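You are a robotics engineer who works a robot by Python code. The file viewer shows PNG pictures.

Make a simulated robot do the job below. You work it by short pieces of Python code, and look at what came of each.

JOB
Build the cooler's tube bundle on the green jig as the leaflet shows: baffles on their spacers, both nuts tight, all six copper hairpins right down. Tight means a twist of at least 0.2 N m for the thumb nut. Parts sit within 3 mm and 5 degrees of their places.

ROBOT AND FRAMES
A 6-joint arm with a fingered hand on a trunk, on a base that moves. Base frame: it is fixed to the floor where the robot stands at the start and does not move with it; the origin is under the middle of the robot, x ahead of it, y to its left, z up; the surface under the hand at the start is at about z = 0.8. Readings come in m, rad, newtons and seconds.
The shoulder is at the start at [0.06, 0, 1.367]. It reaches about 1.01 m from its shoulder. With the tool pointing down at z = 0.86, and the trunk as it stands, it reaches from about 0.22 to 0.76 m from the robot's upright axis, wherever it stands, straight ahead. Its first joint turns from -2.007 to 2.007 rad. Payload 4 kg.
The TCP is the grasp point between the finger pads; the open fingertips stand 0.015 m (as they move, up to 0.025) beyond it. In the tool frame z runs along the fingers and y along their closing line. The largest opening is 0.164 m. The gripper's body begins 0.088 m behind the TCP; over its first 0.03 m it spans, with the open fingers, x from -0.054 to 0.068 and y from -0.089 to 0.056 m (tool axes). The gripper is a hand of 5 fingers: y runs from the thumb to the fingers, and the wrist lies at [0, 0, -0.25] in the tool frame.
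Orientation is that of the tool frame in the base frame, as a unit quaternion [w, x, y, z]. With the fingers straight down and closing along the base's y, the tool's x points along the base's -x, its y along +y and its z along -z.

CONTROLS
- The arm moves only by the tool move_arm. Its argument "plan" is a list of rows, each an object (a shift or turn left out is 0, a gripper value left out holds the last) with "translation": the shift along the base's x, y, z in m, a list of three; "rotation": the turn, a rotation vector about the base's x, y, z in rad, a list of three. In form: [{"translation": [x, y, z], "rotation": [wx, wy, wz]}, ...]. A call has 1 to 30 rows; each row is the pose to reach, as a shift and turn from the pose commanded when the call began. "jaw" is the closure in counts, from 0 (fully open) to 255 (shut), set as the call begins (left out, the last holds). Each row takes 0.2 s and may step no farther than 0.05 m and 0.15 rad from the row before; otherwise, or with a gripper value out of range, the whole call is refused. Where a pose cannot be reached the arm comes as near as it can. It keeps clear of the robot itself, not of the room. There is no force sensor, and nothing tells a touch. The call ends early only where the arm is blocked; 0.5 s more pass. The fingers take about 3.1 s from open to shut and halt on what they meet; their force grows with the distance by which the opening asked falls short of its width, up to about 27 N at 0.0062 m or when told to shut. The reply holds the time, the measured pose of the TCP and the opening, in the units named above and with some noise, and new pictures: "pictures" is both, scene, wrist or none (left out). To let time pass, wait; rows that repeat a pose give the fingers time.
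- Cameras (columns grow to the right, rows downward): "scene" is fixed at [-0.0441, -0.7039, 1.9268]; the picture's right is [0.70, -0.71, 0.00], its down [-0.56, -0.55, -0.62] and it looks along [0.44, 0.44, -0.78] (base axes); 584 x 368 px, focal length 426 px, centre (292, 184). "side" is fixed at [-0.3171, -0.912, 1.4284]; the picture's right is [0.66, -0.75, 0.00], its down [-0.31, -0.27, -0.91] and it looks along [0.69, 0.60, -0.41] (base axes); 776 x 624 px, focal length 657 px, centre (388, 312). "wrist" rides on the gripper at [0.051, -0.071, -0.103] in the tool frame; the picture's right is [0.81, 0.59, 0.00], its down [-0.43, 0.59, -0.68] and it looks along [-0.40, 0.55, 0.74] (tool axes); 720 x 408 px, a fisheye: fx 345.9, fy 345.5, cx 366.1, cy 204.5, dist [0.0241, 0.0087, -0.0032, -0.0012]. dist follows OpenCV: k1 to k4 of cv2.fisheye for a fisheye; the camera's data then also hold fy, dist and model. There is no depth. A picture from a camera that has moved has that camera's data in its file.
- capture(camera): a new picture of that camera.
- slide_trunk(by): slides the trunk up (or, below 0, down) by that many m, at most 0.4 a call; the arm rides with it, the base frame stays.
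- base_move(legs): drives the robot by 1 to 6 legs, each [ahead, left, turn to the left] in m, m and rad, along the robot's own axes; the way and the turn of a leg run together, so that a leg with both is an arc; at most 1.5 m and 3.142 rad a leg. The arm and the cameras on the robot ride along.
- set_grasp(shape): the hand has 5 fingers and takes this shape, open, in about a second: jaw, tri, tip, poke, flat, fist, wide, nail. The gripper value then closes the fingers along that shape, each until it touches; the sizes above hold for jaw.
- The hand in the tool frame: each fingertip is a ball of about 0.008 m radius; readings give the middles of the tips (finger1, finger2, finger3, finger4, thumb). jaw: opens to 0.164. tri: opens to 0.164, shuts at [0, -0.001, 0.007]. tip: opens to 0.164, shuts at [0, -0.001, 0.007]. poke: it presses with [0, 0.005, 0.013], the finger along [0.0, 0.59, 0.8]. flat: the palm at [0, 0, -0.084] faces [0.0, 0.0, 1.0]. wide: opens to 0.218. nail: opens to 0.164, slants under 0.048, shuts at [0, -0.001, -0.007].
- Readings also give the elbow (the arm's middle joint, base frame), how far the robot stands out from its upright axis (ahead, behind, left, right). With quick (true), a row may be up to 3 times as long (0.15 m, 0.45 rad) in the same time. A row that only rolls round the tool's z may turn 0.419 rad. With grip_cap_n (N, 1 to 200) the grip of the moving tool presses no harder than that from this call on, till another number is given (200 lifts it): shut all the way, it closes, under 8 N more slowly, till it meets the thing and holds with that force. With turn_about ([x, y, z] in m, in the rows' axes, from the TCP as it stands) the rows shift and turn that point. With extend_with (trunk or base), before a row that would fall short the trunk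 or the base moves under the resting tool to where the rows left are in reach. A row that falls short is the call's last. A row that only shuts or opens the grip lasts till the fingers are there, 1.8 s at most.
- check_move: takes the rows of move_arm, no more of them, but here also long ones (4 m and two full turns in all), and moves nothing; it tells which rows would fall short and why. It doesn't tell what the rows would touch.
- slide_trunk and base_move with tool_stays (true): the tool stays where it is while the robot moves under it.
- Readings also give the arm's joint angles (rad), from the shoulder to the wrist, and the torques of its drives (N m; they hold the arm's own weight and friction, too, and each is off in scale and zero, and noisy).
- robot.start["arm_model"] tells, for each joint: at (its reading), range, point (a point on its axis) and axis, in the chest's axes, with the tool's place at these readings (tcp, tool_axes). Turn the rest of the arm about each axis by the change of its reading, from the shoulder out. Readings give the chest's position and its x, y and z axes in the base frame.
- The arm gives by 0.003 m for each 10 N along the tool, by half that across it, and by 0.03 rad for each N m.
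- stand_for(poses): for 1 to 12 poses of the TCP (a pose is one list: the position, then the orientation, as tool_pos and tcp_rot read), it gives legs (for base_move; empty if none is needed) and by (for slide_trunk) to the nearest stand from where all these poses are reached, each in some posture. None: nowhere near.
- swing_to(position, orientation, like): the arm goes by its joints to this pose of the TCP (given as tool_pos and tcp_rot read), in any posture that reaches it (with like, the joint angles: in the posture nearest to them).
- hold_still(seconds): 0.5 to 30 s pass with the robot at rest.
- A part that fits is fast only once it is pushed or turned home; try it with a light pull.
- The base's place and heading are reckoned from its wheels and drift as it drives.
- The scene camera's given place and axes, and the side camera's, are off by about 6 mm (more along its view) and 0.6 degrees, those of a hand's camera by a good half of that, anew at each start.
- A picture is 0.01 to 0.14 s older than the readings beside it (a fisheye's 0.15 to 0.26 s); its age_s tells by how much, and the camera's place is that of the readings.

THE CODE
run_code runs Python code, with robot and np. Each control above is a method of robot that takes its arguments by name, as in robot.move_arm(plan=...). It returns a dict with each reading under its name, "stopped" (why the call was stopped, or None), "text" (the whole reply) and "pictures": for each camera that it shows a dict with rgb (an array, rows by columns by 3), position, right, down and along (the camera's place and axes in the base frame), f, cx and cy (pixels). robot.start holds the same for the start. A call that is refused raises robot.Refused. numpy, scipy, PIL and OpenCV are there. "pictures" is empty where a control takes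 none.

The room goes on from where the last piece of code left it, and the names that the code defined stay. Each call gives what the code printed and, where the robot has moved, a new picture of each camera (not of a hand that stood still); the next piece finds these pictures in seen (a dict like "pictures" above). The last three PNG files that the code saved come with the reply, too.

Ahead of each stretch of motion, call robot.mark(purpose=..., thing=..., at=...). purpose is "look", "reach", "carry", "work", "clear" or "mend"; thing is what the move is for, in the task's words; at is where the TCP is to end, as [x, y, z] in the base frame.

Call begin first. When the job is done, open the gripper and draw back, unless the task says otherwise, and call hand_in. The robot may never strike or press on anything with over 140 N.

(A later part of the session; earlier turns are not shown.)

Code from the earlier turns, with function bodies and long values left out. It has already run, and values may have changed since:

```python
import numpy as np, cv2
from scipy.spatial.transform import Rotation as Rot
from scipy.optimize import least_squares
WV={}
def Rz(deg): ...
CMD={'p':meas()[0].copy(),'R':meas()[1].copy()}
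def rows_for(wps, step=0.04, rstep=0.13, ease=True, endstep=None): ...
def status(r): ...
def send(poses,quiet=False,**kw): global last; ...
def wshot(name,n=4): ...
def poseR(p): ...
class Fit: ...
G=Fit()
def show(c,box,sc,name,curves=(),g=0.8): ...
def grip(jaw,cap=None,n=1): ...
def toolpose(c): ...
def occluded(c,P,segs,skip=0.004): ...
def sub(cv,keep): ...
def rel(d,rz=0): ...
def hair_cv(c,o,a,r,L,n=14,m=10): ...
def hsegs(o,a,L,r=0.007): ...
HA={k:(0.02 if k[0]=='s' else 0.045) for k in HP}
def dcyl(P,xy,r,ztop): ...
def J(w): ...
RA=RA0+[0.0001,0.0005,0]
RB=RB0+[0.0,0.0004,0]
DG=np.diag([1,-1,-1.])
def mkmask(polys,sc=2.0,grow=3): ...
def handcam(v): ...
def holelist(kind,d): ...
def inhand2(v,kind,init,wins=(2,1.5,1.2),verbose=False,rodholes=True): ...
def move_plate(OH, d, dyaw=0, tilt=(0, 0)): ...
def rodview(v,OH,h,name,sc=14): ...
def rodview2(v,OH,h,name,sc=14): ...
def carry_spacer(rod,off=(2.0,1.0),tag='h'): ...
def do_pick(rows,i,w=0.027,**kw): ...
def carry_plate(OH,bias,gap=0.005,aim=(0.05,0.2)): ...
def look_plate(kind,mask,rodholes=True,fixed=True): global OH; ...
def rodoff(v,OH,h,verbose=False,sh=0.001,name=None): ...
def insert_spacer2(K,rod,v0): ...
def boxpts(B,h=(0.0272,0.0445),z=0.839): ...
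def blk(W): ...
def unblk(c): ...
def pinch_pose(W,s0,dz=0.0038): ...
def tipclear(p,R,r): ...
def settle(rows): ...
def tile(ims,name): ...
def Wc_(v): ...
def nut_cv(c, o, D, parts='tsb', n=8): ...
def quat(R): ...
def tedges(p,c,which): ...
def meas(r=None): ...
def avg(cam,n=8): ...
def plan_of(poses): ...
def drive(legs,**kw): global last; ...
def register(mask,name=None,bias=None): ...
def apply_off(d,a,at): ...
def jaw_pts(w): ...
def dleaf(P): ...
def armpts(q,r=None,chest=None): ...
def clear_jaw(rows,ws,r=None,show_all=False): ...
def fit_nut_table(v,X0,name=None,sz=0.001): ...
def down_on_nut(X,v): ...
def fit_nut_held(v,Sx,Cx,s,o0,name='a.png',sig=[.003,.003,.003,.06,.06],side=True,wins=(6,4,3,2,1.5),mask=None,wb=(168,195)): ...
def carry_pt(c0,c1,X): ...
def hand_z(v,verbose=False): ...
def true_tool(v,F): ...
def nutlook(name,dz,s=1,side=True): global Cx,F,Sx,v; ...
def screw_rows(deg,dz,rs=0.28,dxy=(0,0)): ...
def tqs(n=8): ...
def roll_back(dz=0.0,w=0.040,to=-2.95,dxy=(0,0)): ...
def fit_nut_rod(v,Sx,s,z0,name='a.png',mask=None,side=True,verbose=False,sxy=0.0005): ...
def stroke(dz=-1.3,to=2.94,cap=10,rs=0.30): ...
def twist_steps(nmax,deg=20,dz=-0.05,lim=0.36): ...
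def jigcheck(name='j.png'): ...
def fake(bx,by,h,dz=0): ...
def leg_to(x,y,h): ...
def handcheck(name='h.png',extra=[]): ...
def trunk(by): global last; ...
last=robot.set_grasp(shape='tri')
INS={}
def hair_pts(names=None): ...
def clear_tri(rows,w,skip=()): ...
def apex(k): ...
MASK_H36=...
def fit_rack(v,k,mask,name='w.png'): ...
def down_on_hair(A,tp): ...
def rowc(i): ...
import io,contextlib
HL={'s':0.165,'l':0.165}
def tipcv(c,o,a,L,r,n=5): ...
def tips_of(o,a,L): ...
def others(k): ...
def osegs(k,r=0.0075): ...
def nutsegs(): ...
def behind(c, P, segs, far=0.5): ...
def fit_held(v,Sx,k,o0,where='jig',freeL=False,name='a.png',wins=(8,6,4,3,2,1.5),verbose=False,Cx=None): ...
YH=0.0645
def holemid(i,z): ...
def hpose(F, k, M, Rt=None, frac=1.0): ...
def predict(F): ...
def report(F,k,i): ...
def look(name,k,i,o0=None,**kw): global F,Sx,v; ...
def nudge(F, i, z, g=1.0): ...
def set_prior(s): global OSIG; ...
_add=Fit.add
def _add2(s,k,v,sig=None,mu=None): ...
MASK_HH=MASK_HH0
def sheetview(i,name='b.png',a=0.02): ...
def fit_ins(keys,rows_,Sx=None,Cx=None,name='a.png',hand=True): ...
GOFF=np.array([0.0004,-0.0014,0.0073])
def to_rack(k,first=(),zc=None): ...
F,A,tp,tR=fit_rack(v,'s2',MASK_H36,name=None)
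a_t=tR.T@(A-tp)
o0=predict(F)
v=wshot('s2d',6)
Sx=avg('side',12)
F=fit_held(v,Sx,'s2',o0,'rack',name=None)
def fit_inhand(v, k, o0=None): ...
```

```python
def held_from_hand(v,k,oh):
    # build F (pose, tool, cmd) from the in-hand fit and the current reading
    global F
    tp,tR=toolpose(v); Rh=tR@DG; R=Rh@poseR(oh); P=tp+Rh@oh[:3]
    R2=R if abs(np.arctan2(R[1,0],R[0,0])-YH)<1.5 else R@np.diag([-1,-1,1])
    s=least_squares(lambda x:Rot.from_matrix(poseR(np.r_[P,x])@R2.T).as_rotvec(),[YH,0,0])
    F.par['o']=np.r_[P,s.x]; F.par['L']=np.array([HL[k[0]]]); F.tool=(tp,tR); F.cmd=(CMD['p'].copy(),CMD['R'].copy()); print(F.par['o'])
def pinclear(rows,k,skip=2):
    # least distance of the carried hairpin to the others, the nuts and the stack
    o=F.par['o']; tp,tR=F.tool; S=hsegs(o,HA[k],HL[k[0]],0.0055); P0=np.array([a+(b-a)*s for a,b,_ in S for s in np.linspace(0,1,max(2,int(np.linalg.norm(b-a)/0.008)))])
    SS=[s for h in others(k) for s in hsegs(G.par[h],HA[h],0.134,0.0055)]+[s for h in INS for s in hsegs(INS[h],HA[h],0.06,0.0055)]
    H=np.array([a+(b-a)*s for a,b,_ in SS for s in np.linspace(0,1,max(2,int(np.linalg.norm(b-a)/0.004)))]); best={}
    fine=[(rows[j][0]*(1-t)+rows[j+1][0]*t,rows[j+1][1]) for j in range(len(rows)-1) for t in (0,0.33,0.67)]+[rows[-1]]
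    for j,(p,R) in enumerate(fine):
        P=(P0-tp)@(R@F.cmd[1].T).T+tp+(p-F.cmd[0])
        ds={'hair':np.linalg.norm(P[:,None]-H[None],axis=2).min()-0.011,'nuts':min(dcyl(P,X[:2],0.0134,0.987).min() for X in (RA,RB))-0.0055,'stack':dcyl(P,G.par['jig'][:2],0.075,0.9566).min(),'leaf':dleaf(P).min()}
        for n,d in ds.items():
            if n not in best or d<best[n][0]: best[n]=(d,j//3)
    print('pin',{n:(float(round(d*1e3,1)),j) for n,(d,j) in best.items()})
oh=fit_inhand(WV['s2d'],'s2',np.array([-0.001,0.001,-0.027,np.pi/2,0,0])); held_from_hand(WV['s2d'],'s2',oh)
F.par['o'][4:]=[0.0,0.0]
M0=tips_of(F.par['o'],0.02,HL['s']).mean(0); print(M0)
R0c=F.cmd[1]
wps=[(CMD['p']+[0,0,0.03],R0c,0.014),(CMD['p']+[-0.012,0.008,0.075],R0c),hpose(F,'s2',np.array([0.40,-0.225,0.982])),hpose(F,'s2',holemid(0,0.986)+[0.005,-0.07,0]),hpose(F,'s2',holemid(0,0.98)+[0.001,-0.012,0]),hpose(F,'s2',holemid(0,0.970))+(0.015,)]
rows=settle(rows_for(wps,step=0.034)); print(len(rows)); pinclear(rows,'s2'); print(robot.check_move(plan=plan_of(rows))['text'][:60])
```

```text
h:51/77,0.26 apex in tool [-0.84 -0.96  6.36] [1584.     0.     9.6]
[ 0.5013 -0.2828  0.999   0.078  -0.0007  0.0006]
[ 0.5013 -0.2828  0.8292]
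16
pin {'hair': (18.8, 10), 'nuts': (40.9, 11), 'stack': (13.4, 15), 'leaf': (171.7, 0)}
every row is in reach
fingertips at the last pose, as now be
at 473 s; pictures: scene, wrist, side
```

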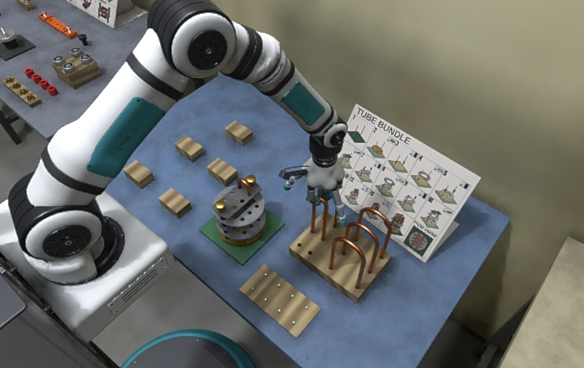

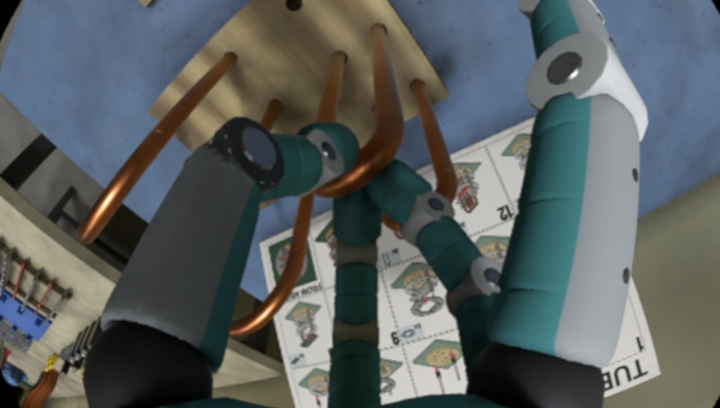

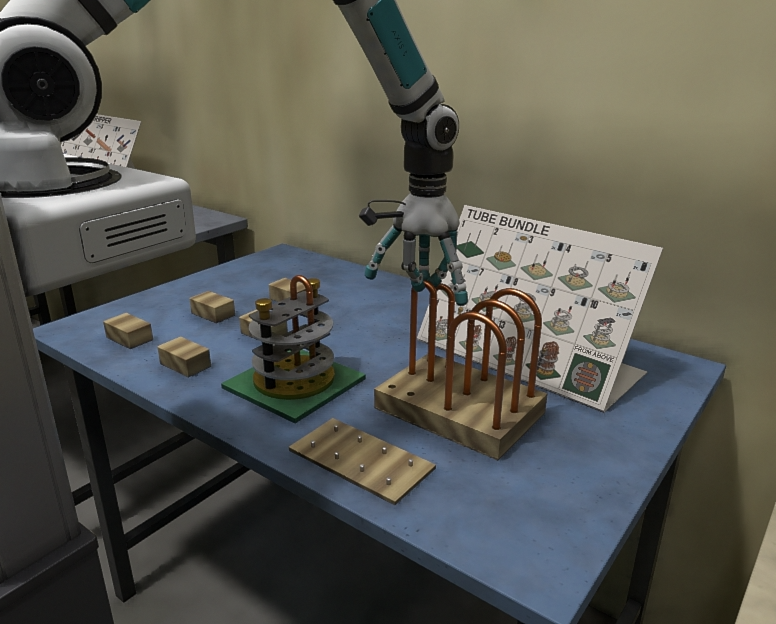

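```python
send(rows); print(last['fingertips'])
set_prior(0.03); oh=fit_inhand(wshot('s2e0',3),'s2',oh); held_from_hand(WV['s2e0'],'s2',oh)
look('s2e','s2',0,o0=F.par['o'])
```

```text
t 476.6 pos [ 0.3783 -0.0784  1.1667] yaw -86.79 err mm [ 0.2 -1.4 -1.7] rot mrad [7.  4.4 2.5] w 0.0082 tq [0.23, -10.73, -0.57, -10.13, -0.06, 0.25, -0.1] 
[[0.0892, -0.0286, 0.0049], [0.0067, 0.0099, 0.0076], [-0.0073, 0.0097, 0.0057], [-0.0891, -0.0288, 0.0049], [-0.0005, -0.0122, 0.0072]]
h:50/77,0.30 apex in tool [-0.22 -2.    5.46] [1566.4   62.7   36.8]
[ 0.3746 -0.0782  1.1412  0.0513 -0.0318  0.0646]
.08 striph:54/55,0.21 stripr:15/16,0.42 jig:14/16,0.25 s3:48/57,0.48 l1:0/65,-1.00 l2:0/68,-1.00 l3:28/68,0.94 hw:57/77,0.20 hs:64/65,0.10 ts:4/5,0.06
o [ 373.62  -78.88 1138.83   65.61  -10.53  107.74] +- [0.31 0.29 0.43 4.51 1.62 1.87]
apex in tool [-0.76 -0.87  7.2 ] tips in tool [[16.5, -20.3, 196.3], [-23.5, -19.9, 195.7]] true-cmd [-1.42 -0.91 -2.44] axis [  -7.3    9.5 -999.9]
tip z 0.9700 tips-holes [[-21.77, -1.16], [-21.72, -1.16]] apex-axis [-1.33  0.83] up [107.5  10.5] yaw err 1.1
at 477 s; pictures: scene, wrist, side, a.png
```

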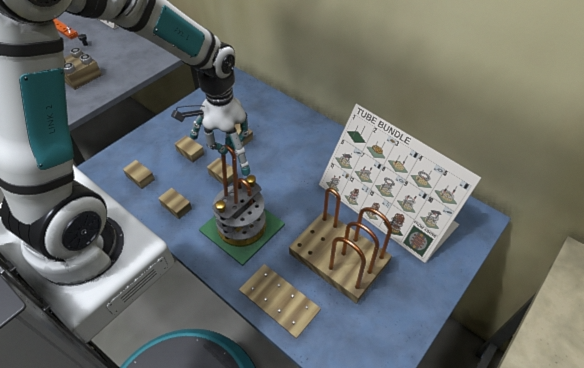

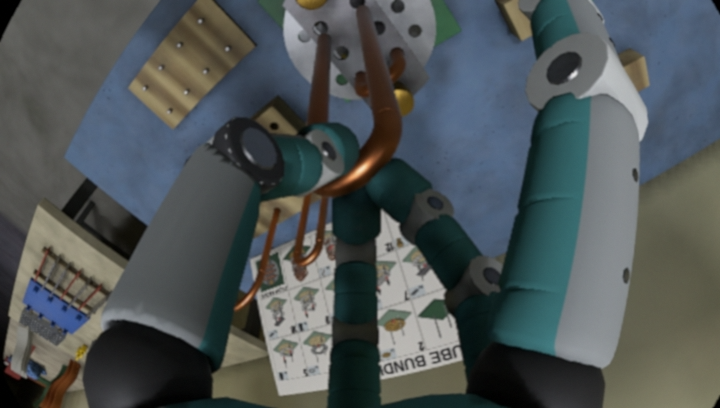

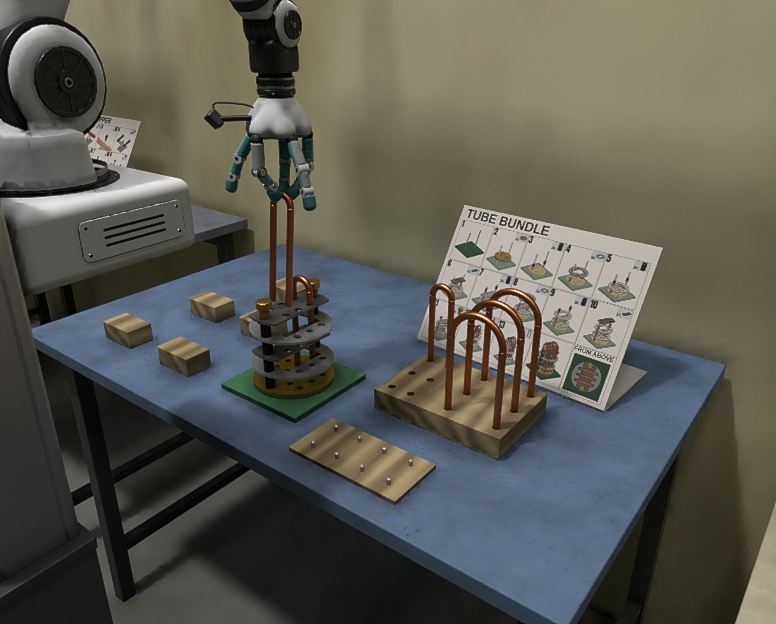

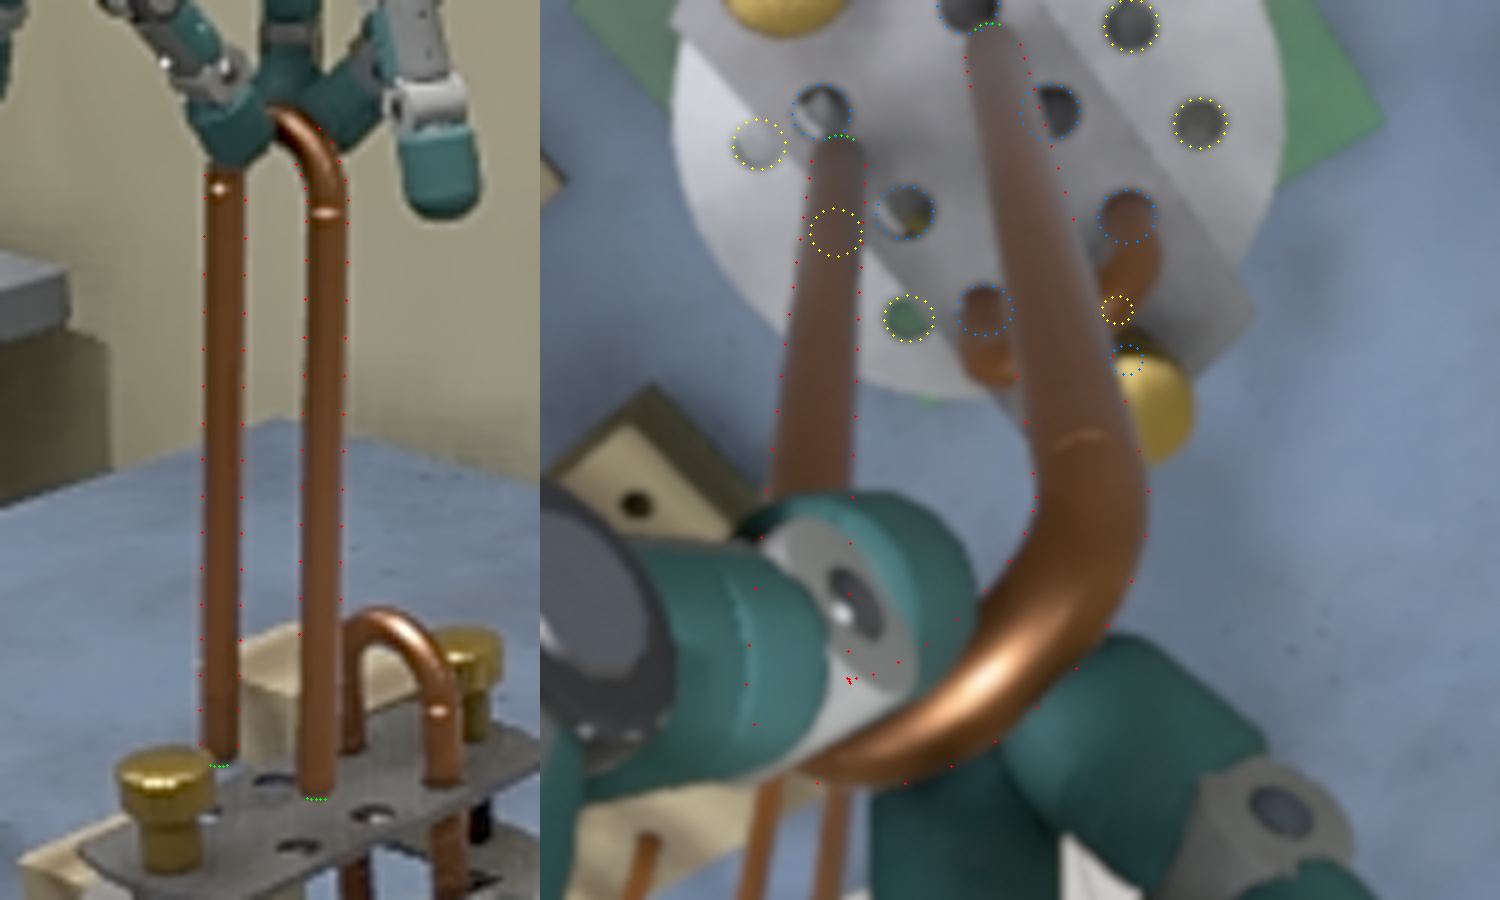

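```python
rows=settle(rows_for([hpose(F,'s2',holemid(0,0.965))],step=0.01,rstep=0.035)); pinclear(rows,'s2')
send(rows); print(last['fingertips'])
look('s2f','s2',0)
```

```text
pin {'hair': (19.1, 6), 'nuts': (31.6, 0), 'stack': (8.4, 6), 'leaf': (339.9, 6)}
t 478.1 pos [ 0.3792 -0.0792  1.1629] yaw -87.00 err mm [ 0.5 -1.3 -1.6] rot mrad [ 4.9  4.8 -0.3] w 0.0081 tq [-0.14, -9.38, -0.62, -9.96, -0.06, 0.03, -0.05] 
[[0.0892, -0.0286, 0.0049], [0.0067, 0.0099, 0.0076], [-0.0073, 0.0097, 0.0057], [-0.0891, -0.0288, 0.0049], [-0.0005, -0.0122, 0.0072]]
,0.13 striph:30/38,0.24 stripr:15/15,0.65 jig:5/5,0.24 s3:39/54,0.53 l1:0/66,-1.00 l2:0/68,-1.00 l3:10/63,1.06 hw:58/77,0.13 hs:66/68,0.09 ts:5/6,0.06
o [ 376.32  -80.24 1136.47   57.94   -2.9    53.27] +- [0.34 0.36 0.43 4.47 1.79 1.97]
apex in tool [-0.63 -0.88  6.81] tips in tool [[16.9, -30.5, 194.5], [-23.1, -30.2, 194.0]] true-cmd [-1.09 -1.72 -1.18] axis [ 101.6   18.3 -994.7]
tip z 0.9670 tips-holes [[-9.69, -1.23], [-9.95, -1.24]] apex-axis [ 0.28 -0.68] up [53.2  2.9] yaw err -6.6
at 478 s; pictures: scene, wrist, side, a.png
```

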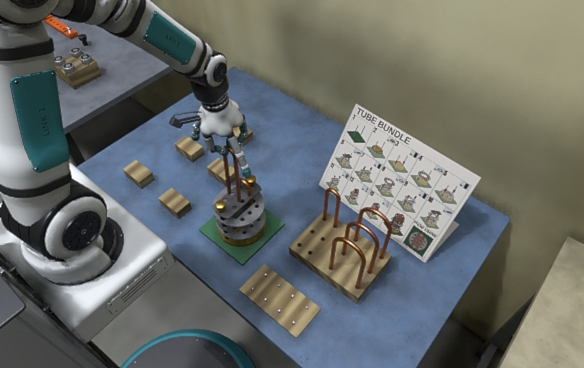

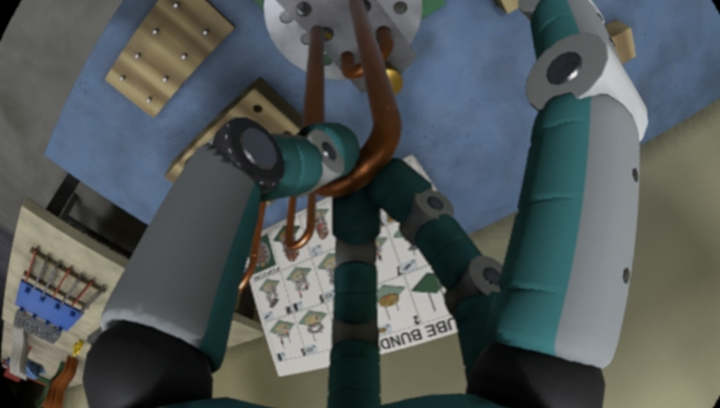

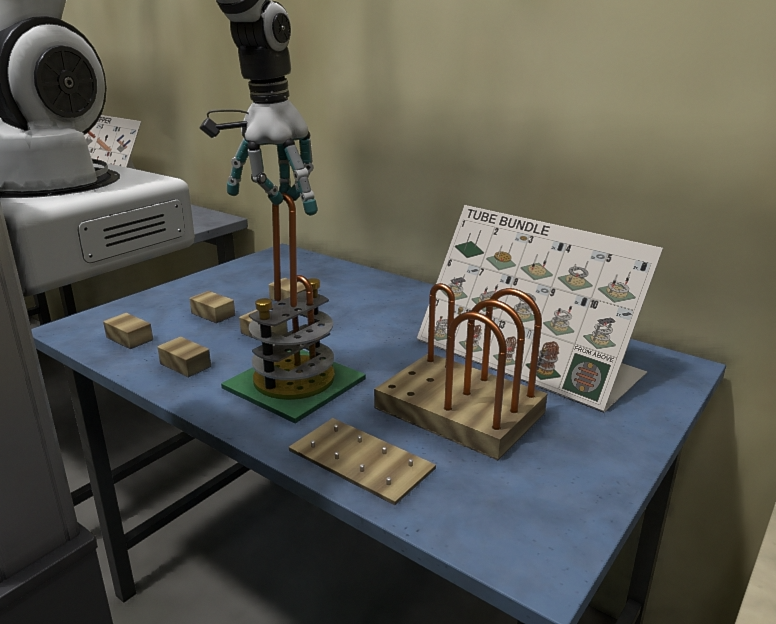

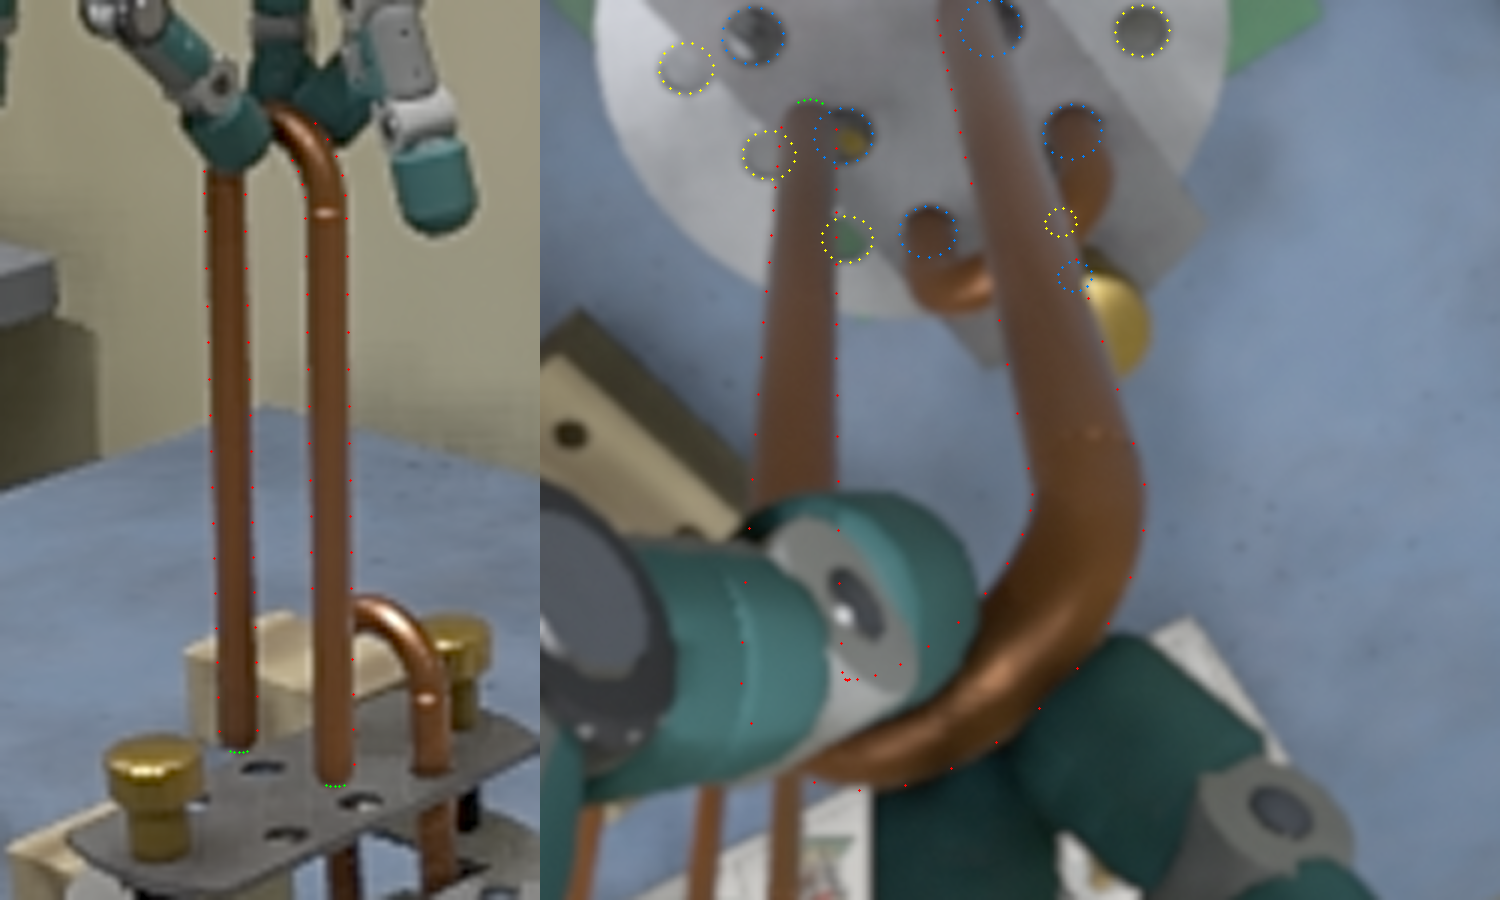

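```python
def soft_pose(F,k,M,gain=2.0):
    # like hpose, but the turn about the row's cross axis is made larger, about the apex
    o=F.par['o']; tp,tR=F.tool; Rt=Rz(np.degrees(YH)); a=HA[k]; L=F.par['L'][0]
    rv=Rt.T@Rot.from_matrix(Rt@poseR(o).T).as_rotvec(); rv[1]*=gain; dR=Rot.from_rotvec(Rt@rv).as_matrix()
    A0=o[:3]+poseR(o)@np.array([0,0,a]); A1=np.array(M)+[0,0,L+a]
    return (F.cmd[0]+(A1+dR@(tp-A0)-tp),dR@F.cmd[1])
def upright(k,i,z): return np.r_[holemid(i,z+HL[k[0]]),YH,0,0]
rows=settle(rows_for([soft_pose(F,'s2',holemid(0,0.963),1.9)],step=0.01,rstep=0.035)); print(robot.check_move(plan=plan_of(rows))['text'][:40])
send(rows); print(last['fingertips'],last['joint angles'])
look('s2g','s2',0,o0=upright('s2',0,0.963)+[0,0,0,0,0,0.01])
```

```text
every row is in reach
fingertips at the 
t 479.4 pos [ 0.3779 -0.0789  1.1583] yaw -86.63 err mm [ 0.2 -1.6 -2.5] rot mrad [ 5.5 -0.2 -0.9] w 0.0081 tq [0.36, -8.49, -0.72, -10.19, -0.01, -0.2, -0.06] 
[[0.0892, -0.0286, 0.0049], [0.0067, 0.0099, 0.0076], [-0.0073, 0.0097, 0.0057], [-0.0891, -0.0288, 0.0049], [0.0005, -0.0119, 0.0066]] [-0.147, 0.143, 0.0, 2.382, -0.056, 0.407, 0.215]
1 ringr:17/17,0.13 striph:18/18,0.19 stripr:12/12,0.61 s3:33/54,0.72 l1:22/66,0.24 l2:0/68,-1.00 l3:0/61,-1.00 hw:59/76,0.19 hs:67/67,0.11 ts:5/5,0.25
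o [ 377.42  -80.36 1130.32   58.94    4.24   -8.71] +- [0.4  0.39 0.47 4.79 2.08 2.09]
apex in tool [-0.85 -0.48  7.37] tips in tool [[17.5, -38.6, 193.5], [-22.5, -38.6, 193.2]] true-cmd [-1.51 -2.47 -3.16] axis [ 208.6   24.9 -977.7]
tip z 0.9604 tips-holes [[1.91, -0.13], [1.69, -0.14]] apex-axis [ 0.14 -0.94] up [-8.7 -4.2] yaw err -5.6
at 479 s; pictures: scene, wrist, side, a.png
```

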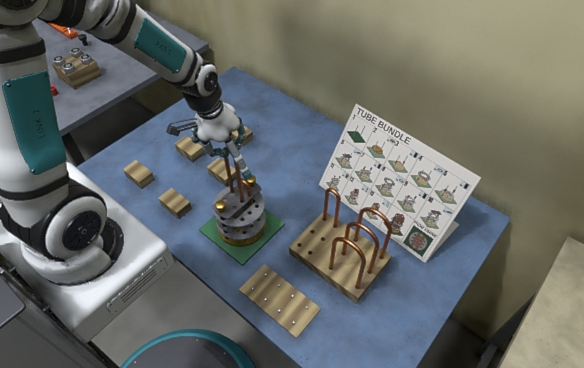

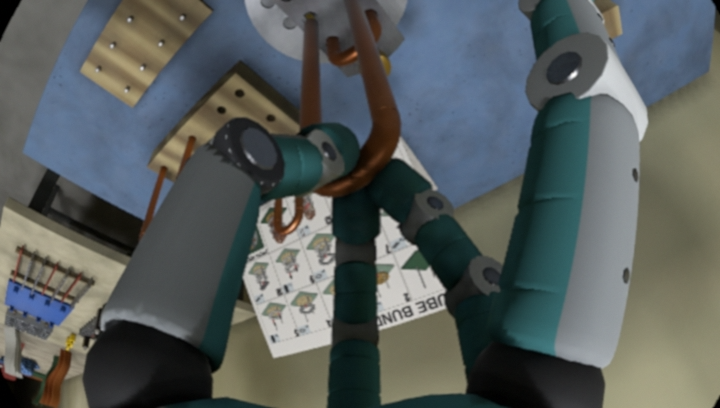

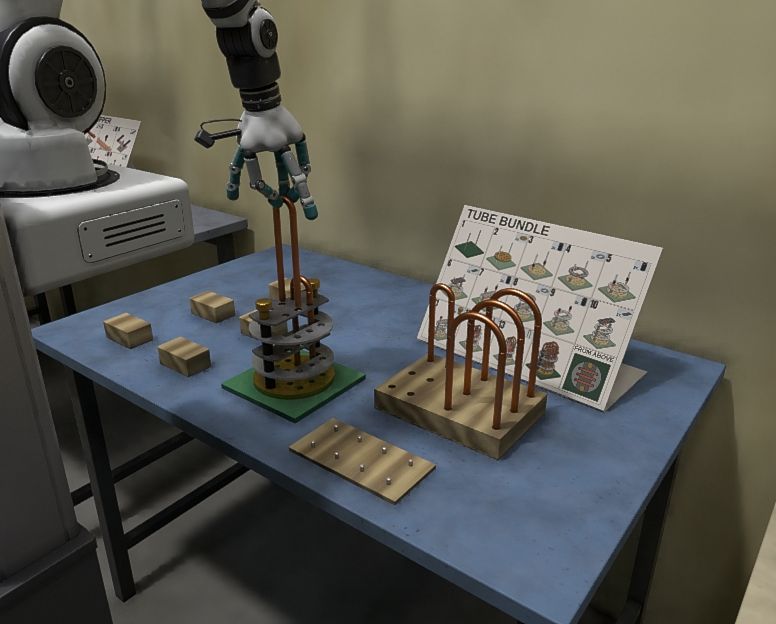

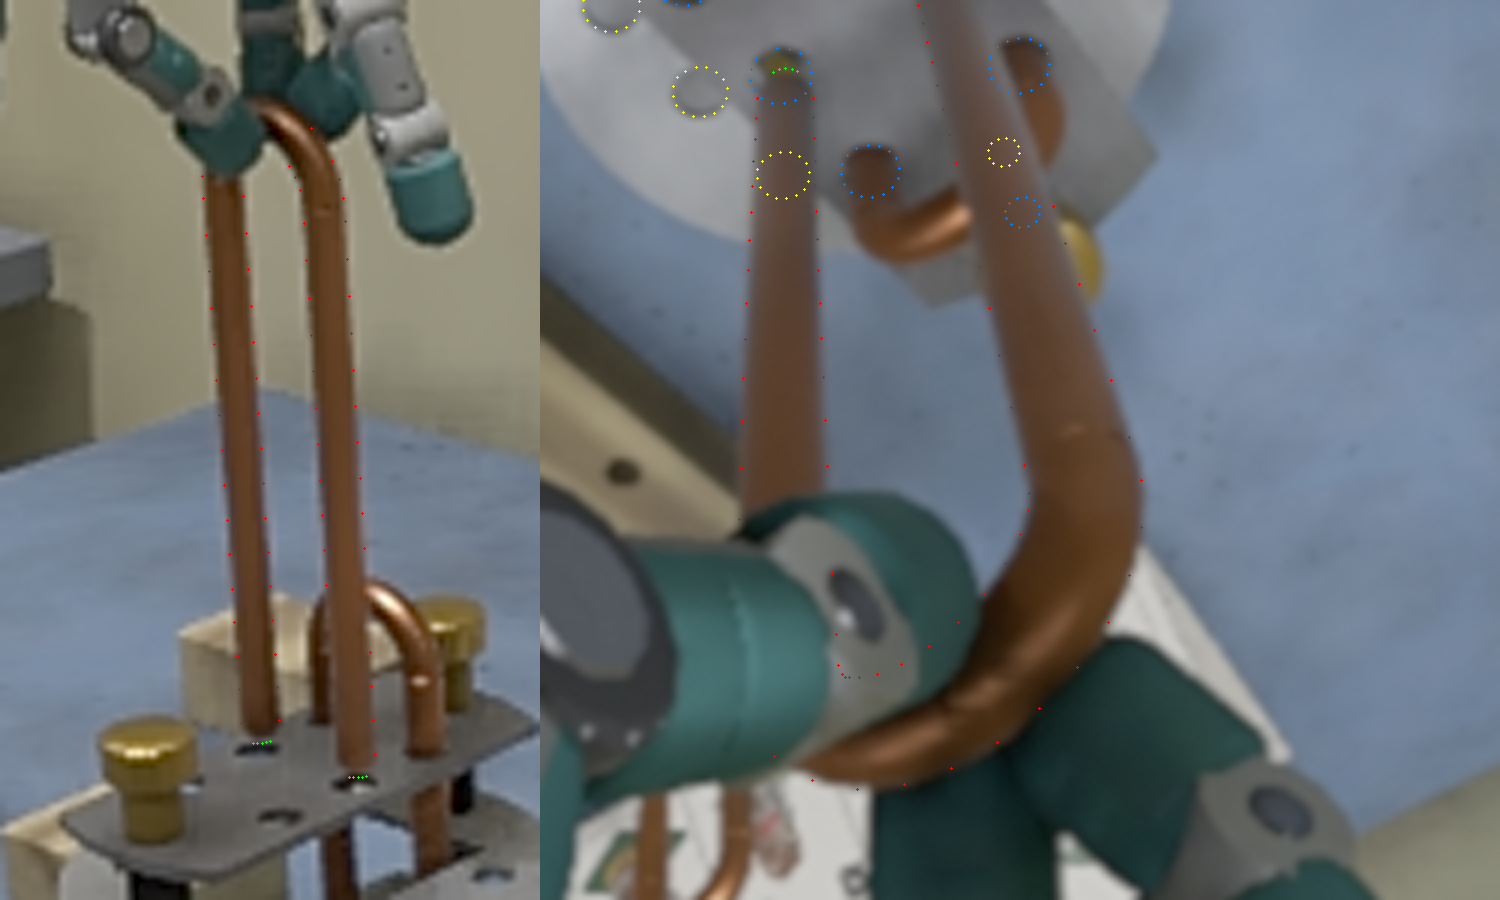

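```python
last=robot.hold_still(seconds=0.5); status(last); print(last['fingertips'])
look('s2h','s2',0,wins=(5,4,3,2,1.5))
```

```text
t 479.9 pos [ 0.378  -0.0789  1.1582] yaw -86.63 err mm [ 0.3 -1.6 -2.6] rot mrad [ 5.4  2.6 -0.9] w 0.0079 tq [0.09, -8.98, -0.43, -9.72, -0.12, -0.28, -0.01] 
[[0.0892, -0.0286, 0.0049], [0.0067, 0.0099, 0.0076], [-0.0073, 0.0097, 0.0057], [-0.0891, -0.0288, 0.0049], [0.0005, -0.0119, 0.0066]]
1 ringr:16/16,0.09 striph:22/22,0.29 stripr:12/12,0.51 s3:31/55,0.76 l1:22/66,0.22 l2:0/68,-1.00 l3:0/61,-1.00 hw:58/76,0.16 hs:67/67,0.12 ts:5/7,1.48
o [ 376.94  -80.31 1131.04   54.46   -0.67    5.06] +- [0.4  0.38 0.54 4.68 2.03 2.19]
apex in tool [-0.53 -0.78  6.79] tips in tool [[16.7, -41.1, 192.5], [-23.3, -41.3, 191.9]] true-cmd [-1.27 -2.62 -2.94] axis [ 206.7   26.2 -978. ]
tip z 0.9612 tips-holes [[-0.82, -0.91], [-1.22, -0.94]] apex-axis [-0.06 -0.8 ] up [5.1 0.7] yaw err -10.0
at 480 s; pictures: scene, wrist, side, a.png
```

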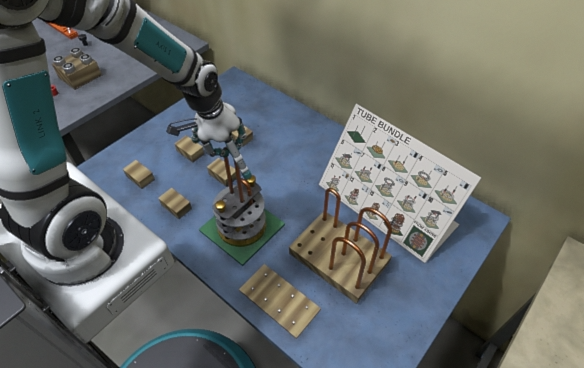

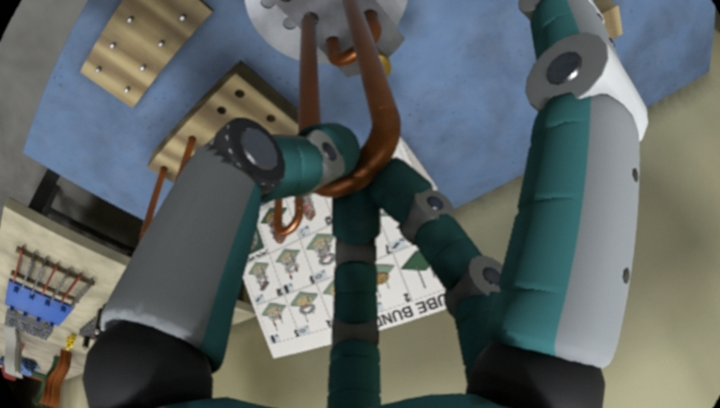

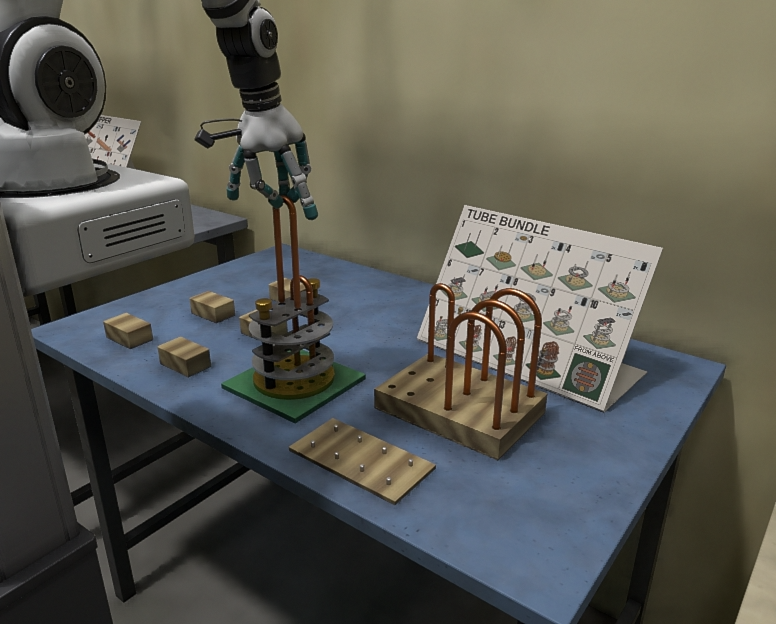

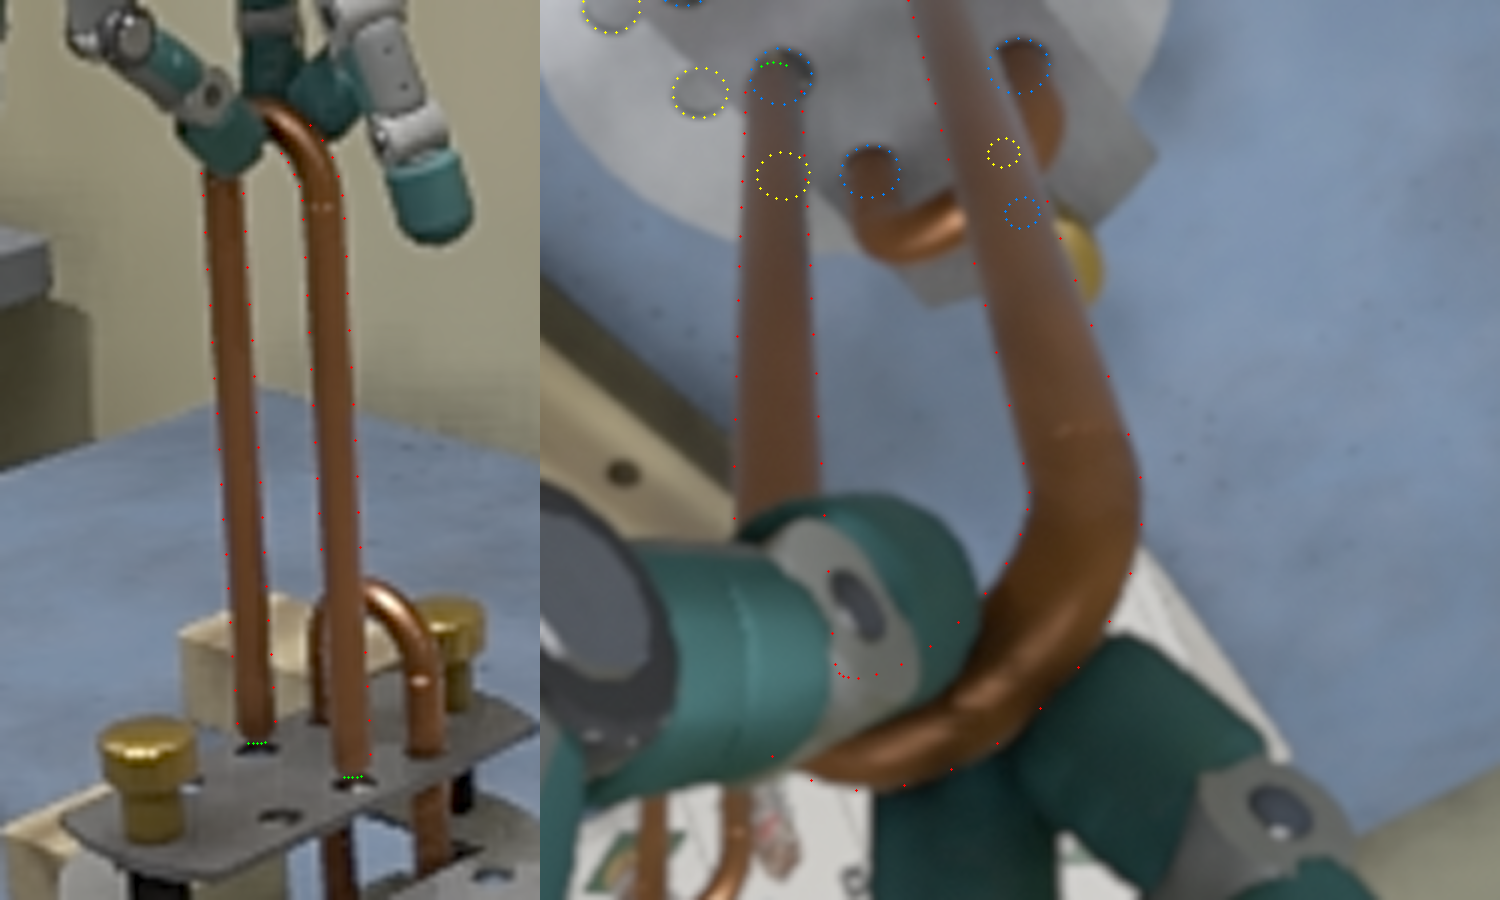

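```python
def about_apex(F,k,ry,d):
    o=F.par['o']; tp,tR=F.tool; Rt=Rz(np.degrees(YH)); dR=Rot.from_rotvec(Rt@np.array([0,ry*1e-3,0])).as_matrix(); A0=o[:3]+poseR(o)@np.array([0,0,HA[k]])
    return (F.cmd[0]+(A0+np.array(d)*1e-3+dR@(tp-A0)-tp),dR@F.cmd[1])
rows=[about_apex(F,'s2',-19,[0,0.6,-1.0]),about_apex(F,'s2',-26,[0,0.6,-4.0]),about_apex(F,'s2',-30,[0,0.6,-7.5]),about_apex(F,'s2',-30,[0,0.6,-9.7]),about_apex(F,'s2',-30,[0,0.6,-10])]
send(rows); print(last['fingertips'],last['joint angles'])
look('s2i','s2',0,o0=upright('s2',0,0.952),wins=(6,4,3,2,1.5))
```

```text
t 481.0 pos [ 0.3764 -0.0777  1.1483] yaw -86.59 err mm [-1.1 -1.  -2.5] rot mrad [ 8.4  8.4 -0.4] w 0.0078 tq [-0.47, -8.98, -0.45, -9.01, -0.09, -0.56, 0.02] 
[[0.0892, -0.0286, 0.0049], [0.0067, 0.0099, 0.0076], [-0.0073, 0.0097, 0.0057], [-0.0891, -0.0288, 0.0049], [0.0005, -0.0119, 0.0066]] [-0.154, 0.157, 0.0, 2.405, -0.075, 0.346, 0.239]
gh:14/15,0.11 ringr:16/17,0.12 striph:21/24,0.22 stripr:12/12,0.47 s3:30/56,1.06 l1:23/66,0.72 l2:0/68,-1.00 l3:0/60,-1.00 hw:56/74,0.18 hs:65/66,0.10
o [ 376.32  -78.41 1122.14   54.89   -0.17   -8.19] +- [0.4  0.37 0.57 4.78 2.1  2.27]
apex in tool [-0.36 -1.01  6.31] tips in tool [[16.7, -43.8, 191.5], [-23.3, -43.7, 190.9]] true-cmd [-1.79 -1.48 -2.26] axis [ 231.9   27.9 -972.3]
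tip z 0.9523 tips-holes [[0.8, 1.07], [0.42, 1.05]] apex-axis [-0.94  1.09] up [-8.2  0.2] yaw err -9.6
at 481 s; pictures: scene, wrist, side, a.png
```

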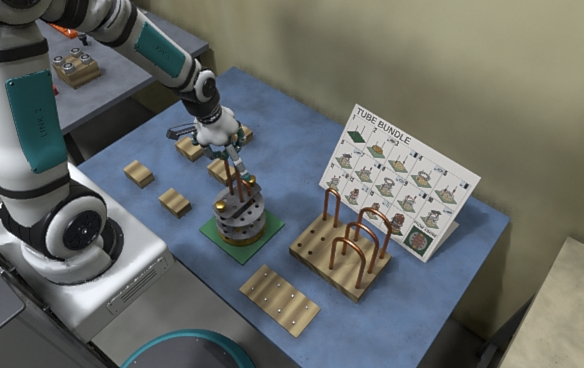

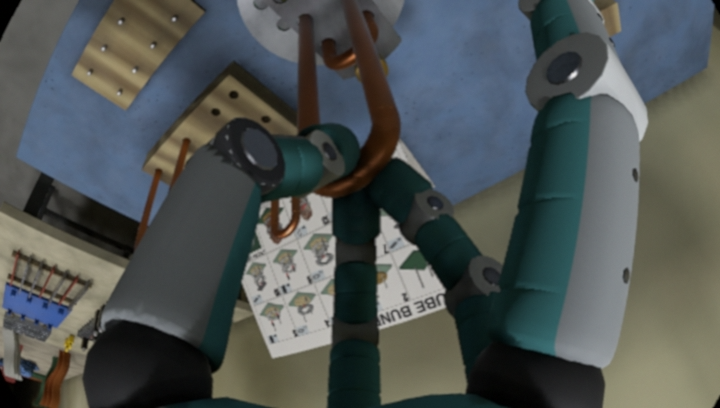

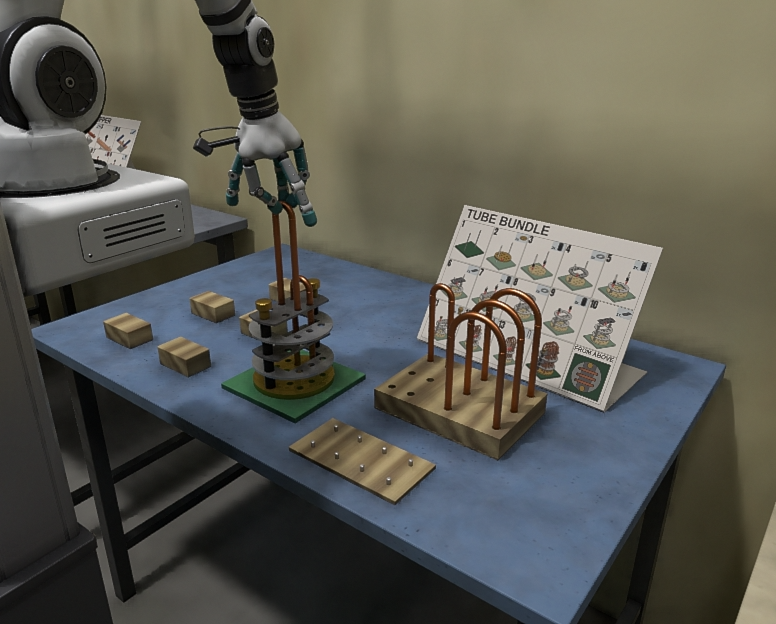

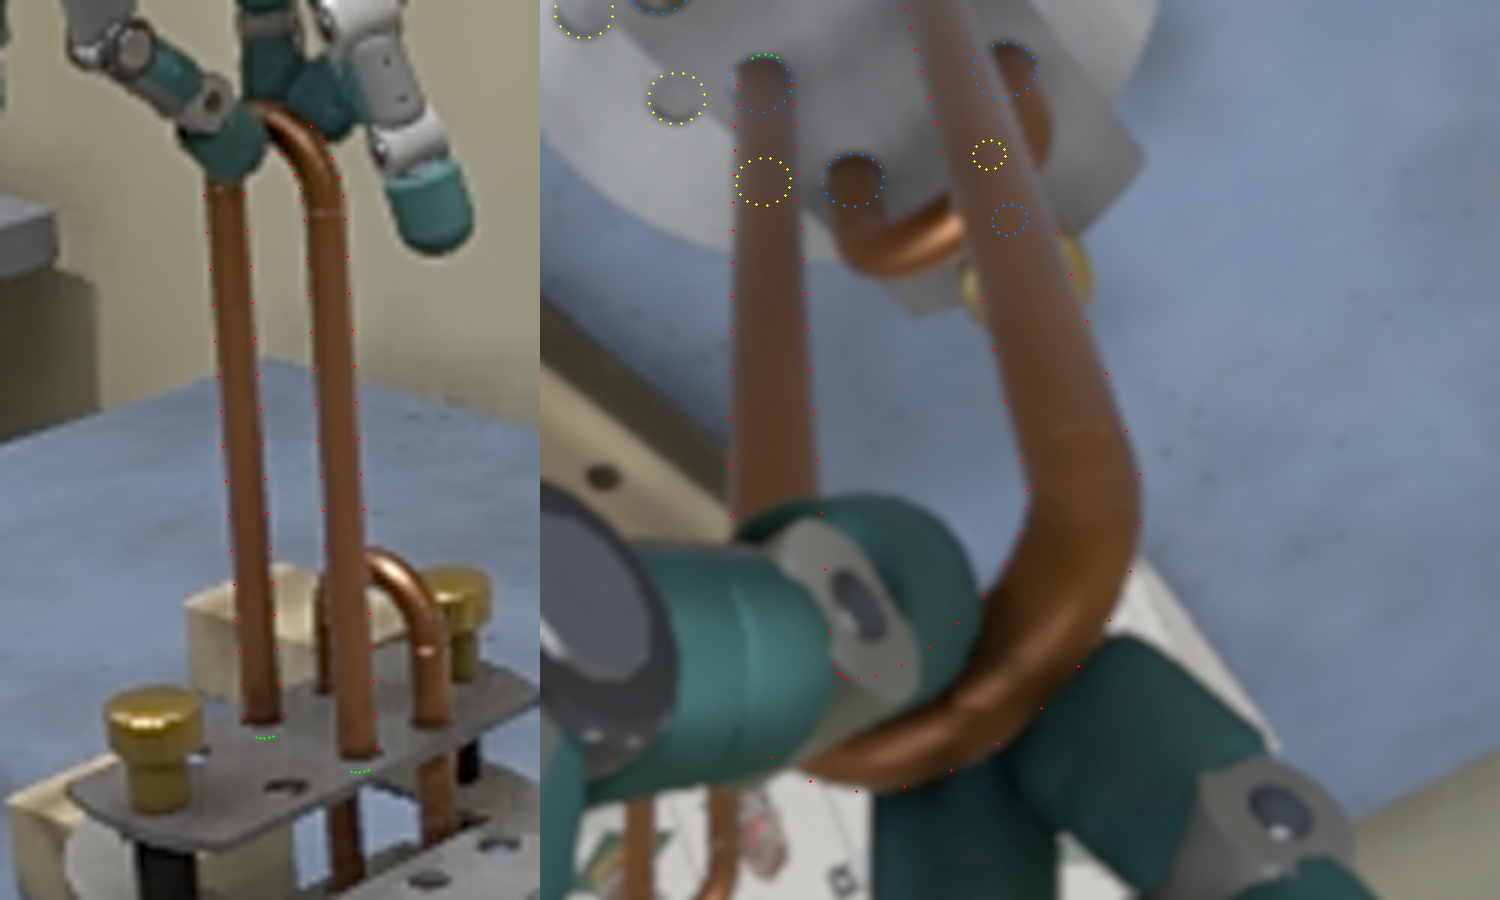

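```python
rows=settle(rows_for([about_apex(F,'s2',110,[-1.3,-0.8,-60])],step=0.008,rstep=0.015)); print(len(rows),robot.check_move(plan=plan_of(rows))['text'][:40])
send(rows); print(last['fingertips'],last['joint angles'])
set_prior(0.01); look('s2j','s2',0,o0=upright('s2',0,0.892)+[-0.002,0,0,0,0,-0.01],wins=(6,4,3,2,1.5))
```

```text
11 every row is in reach
fingertips at the 
t 483.3 pos [ 0.3761 -0.0777  1.09  ] yaw -86.75 err mm [-0.8 -0.3 -0.8] rot mrad [ 4.2 -2.1 -2.7] w 0.0083 tq [0.1, -11.09, -0.55, -7.41, 0.05, -0.11, 0.05] 
[[0.0892, -0.0286, 0.0049], [0.0067, 0.0099, 0.0076], [-0.0073, 0.0097, 0.0057], [-0.0891, -0.0288, 0.0049], [-0.0004, -0.0119, 0.0076]] [-0.143, 0.358, 0.0, 2.33, -0.035, 0.321, 0.194]
 ringr:26/26,0.20 striph:48/49,0.25 stripr:15/15,0.28 jig:8/9,0.24 s3:62/66,0.30 l1:0/67,-1.00 l2:0/68,-1.00 l3:11/60,0.98 hw:33/53,0.13 hs:48/50,0.10
o [ 375.51  -79.4  1061.98   67.26    3.67   -6.73] +- [0.31 0.24 0.47 4.98 2.35 2.68]
apex in tool [-0.56 -0.91  7.55] tips in tool [[17.7, -24.6, 196.0], [-22.3, -24.2, 195.7]] true-cmd [-1.58 -1.56 -1.2 ] axis [ 129.6   20.  -991.4]
tip z 0.8922 tips-holes [[-0.51, 0.72], [-0.4, 0.73]] apex-axis [-1.73  0.03] up [-6.7 -3.7] yaw err 2.8
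at 483 s; pictures: scene, wrist, side, a.png
```

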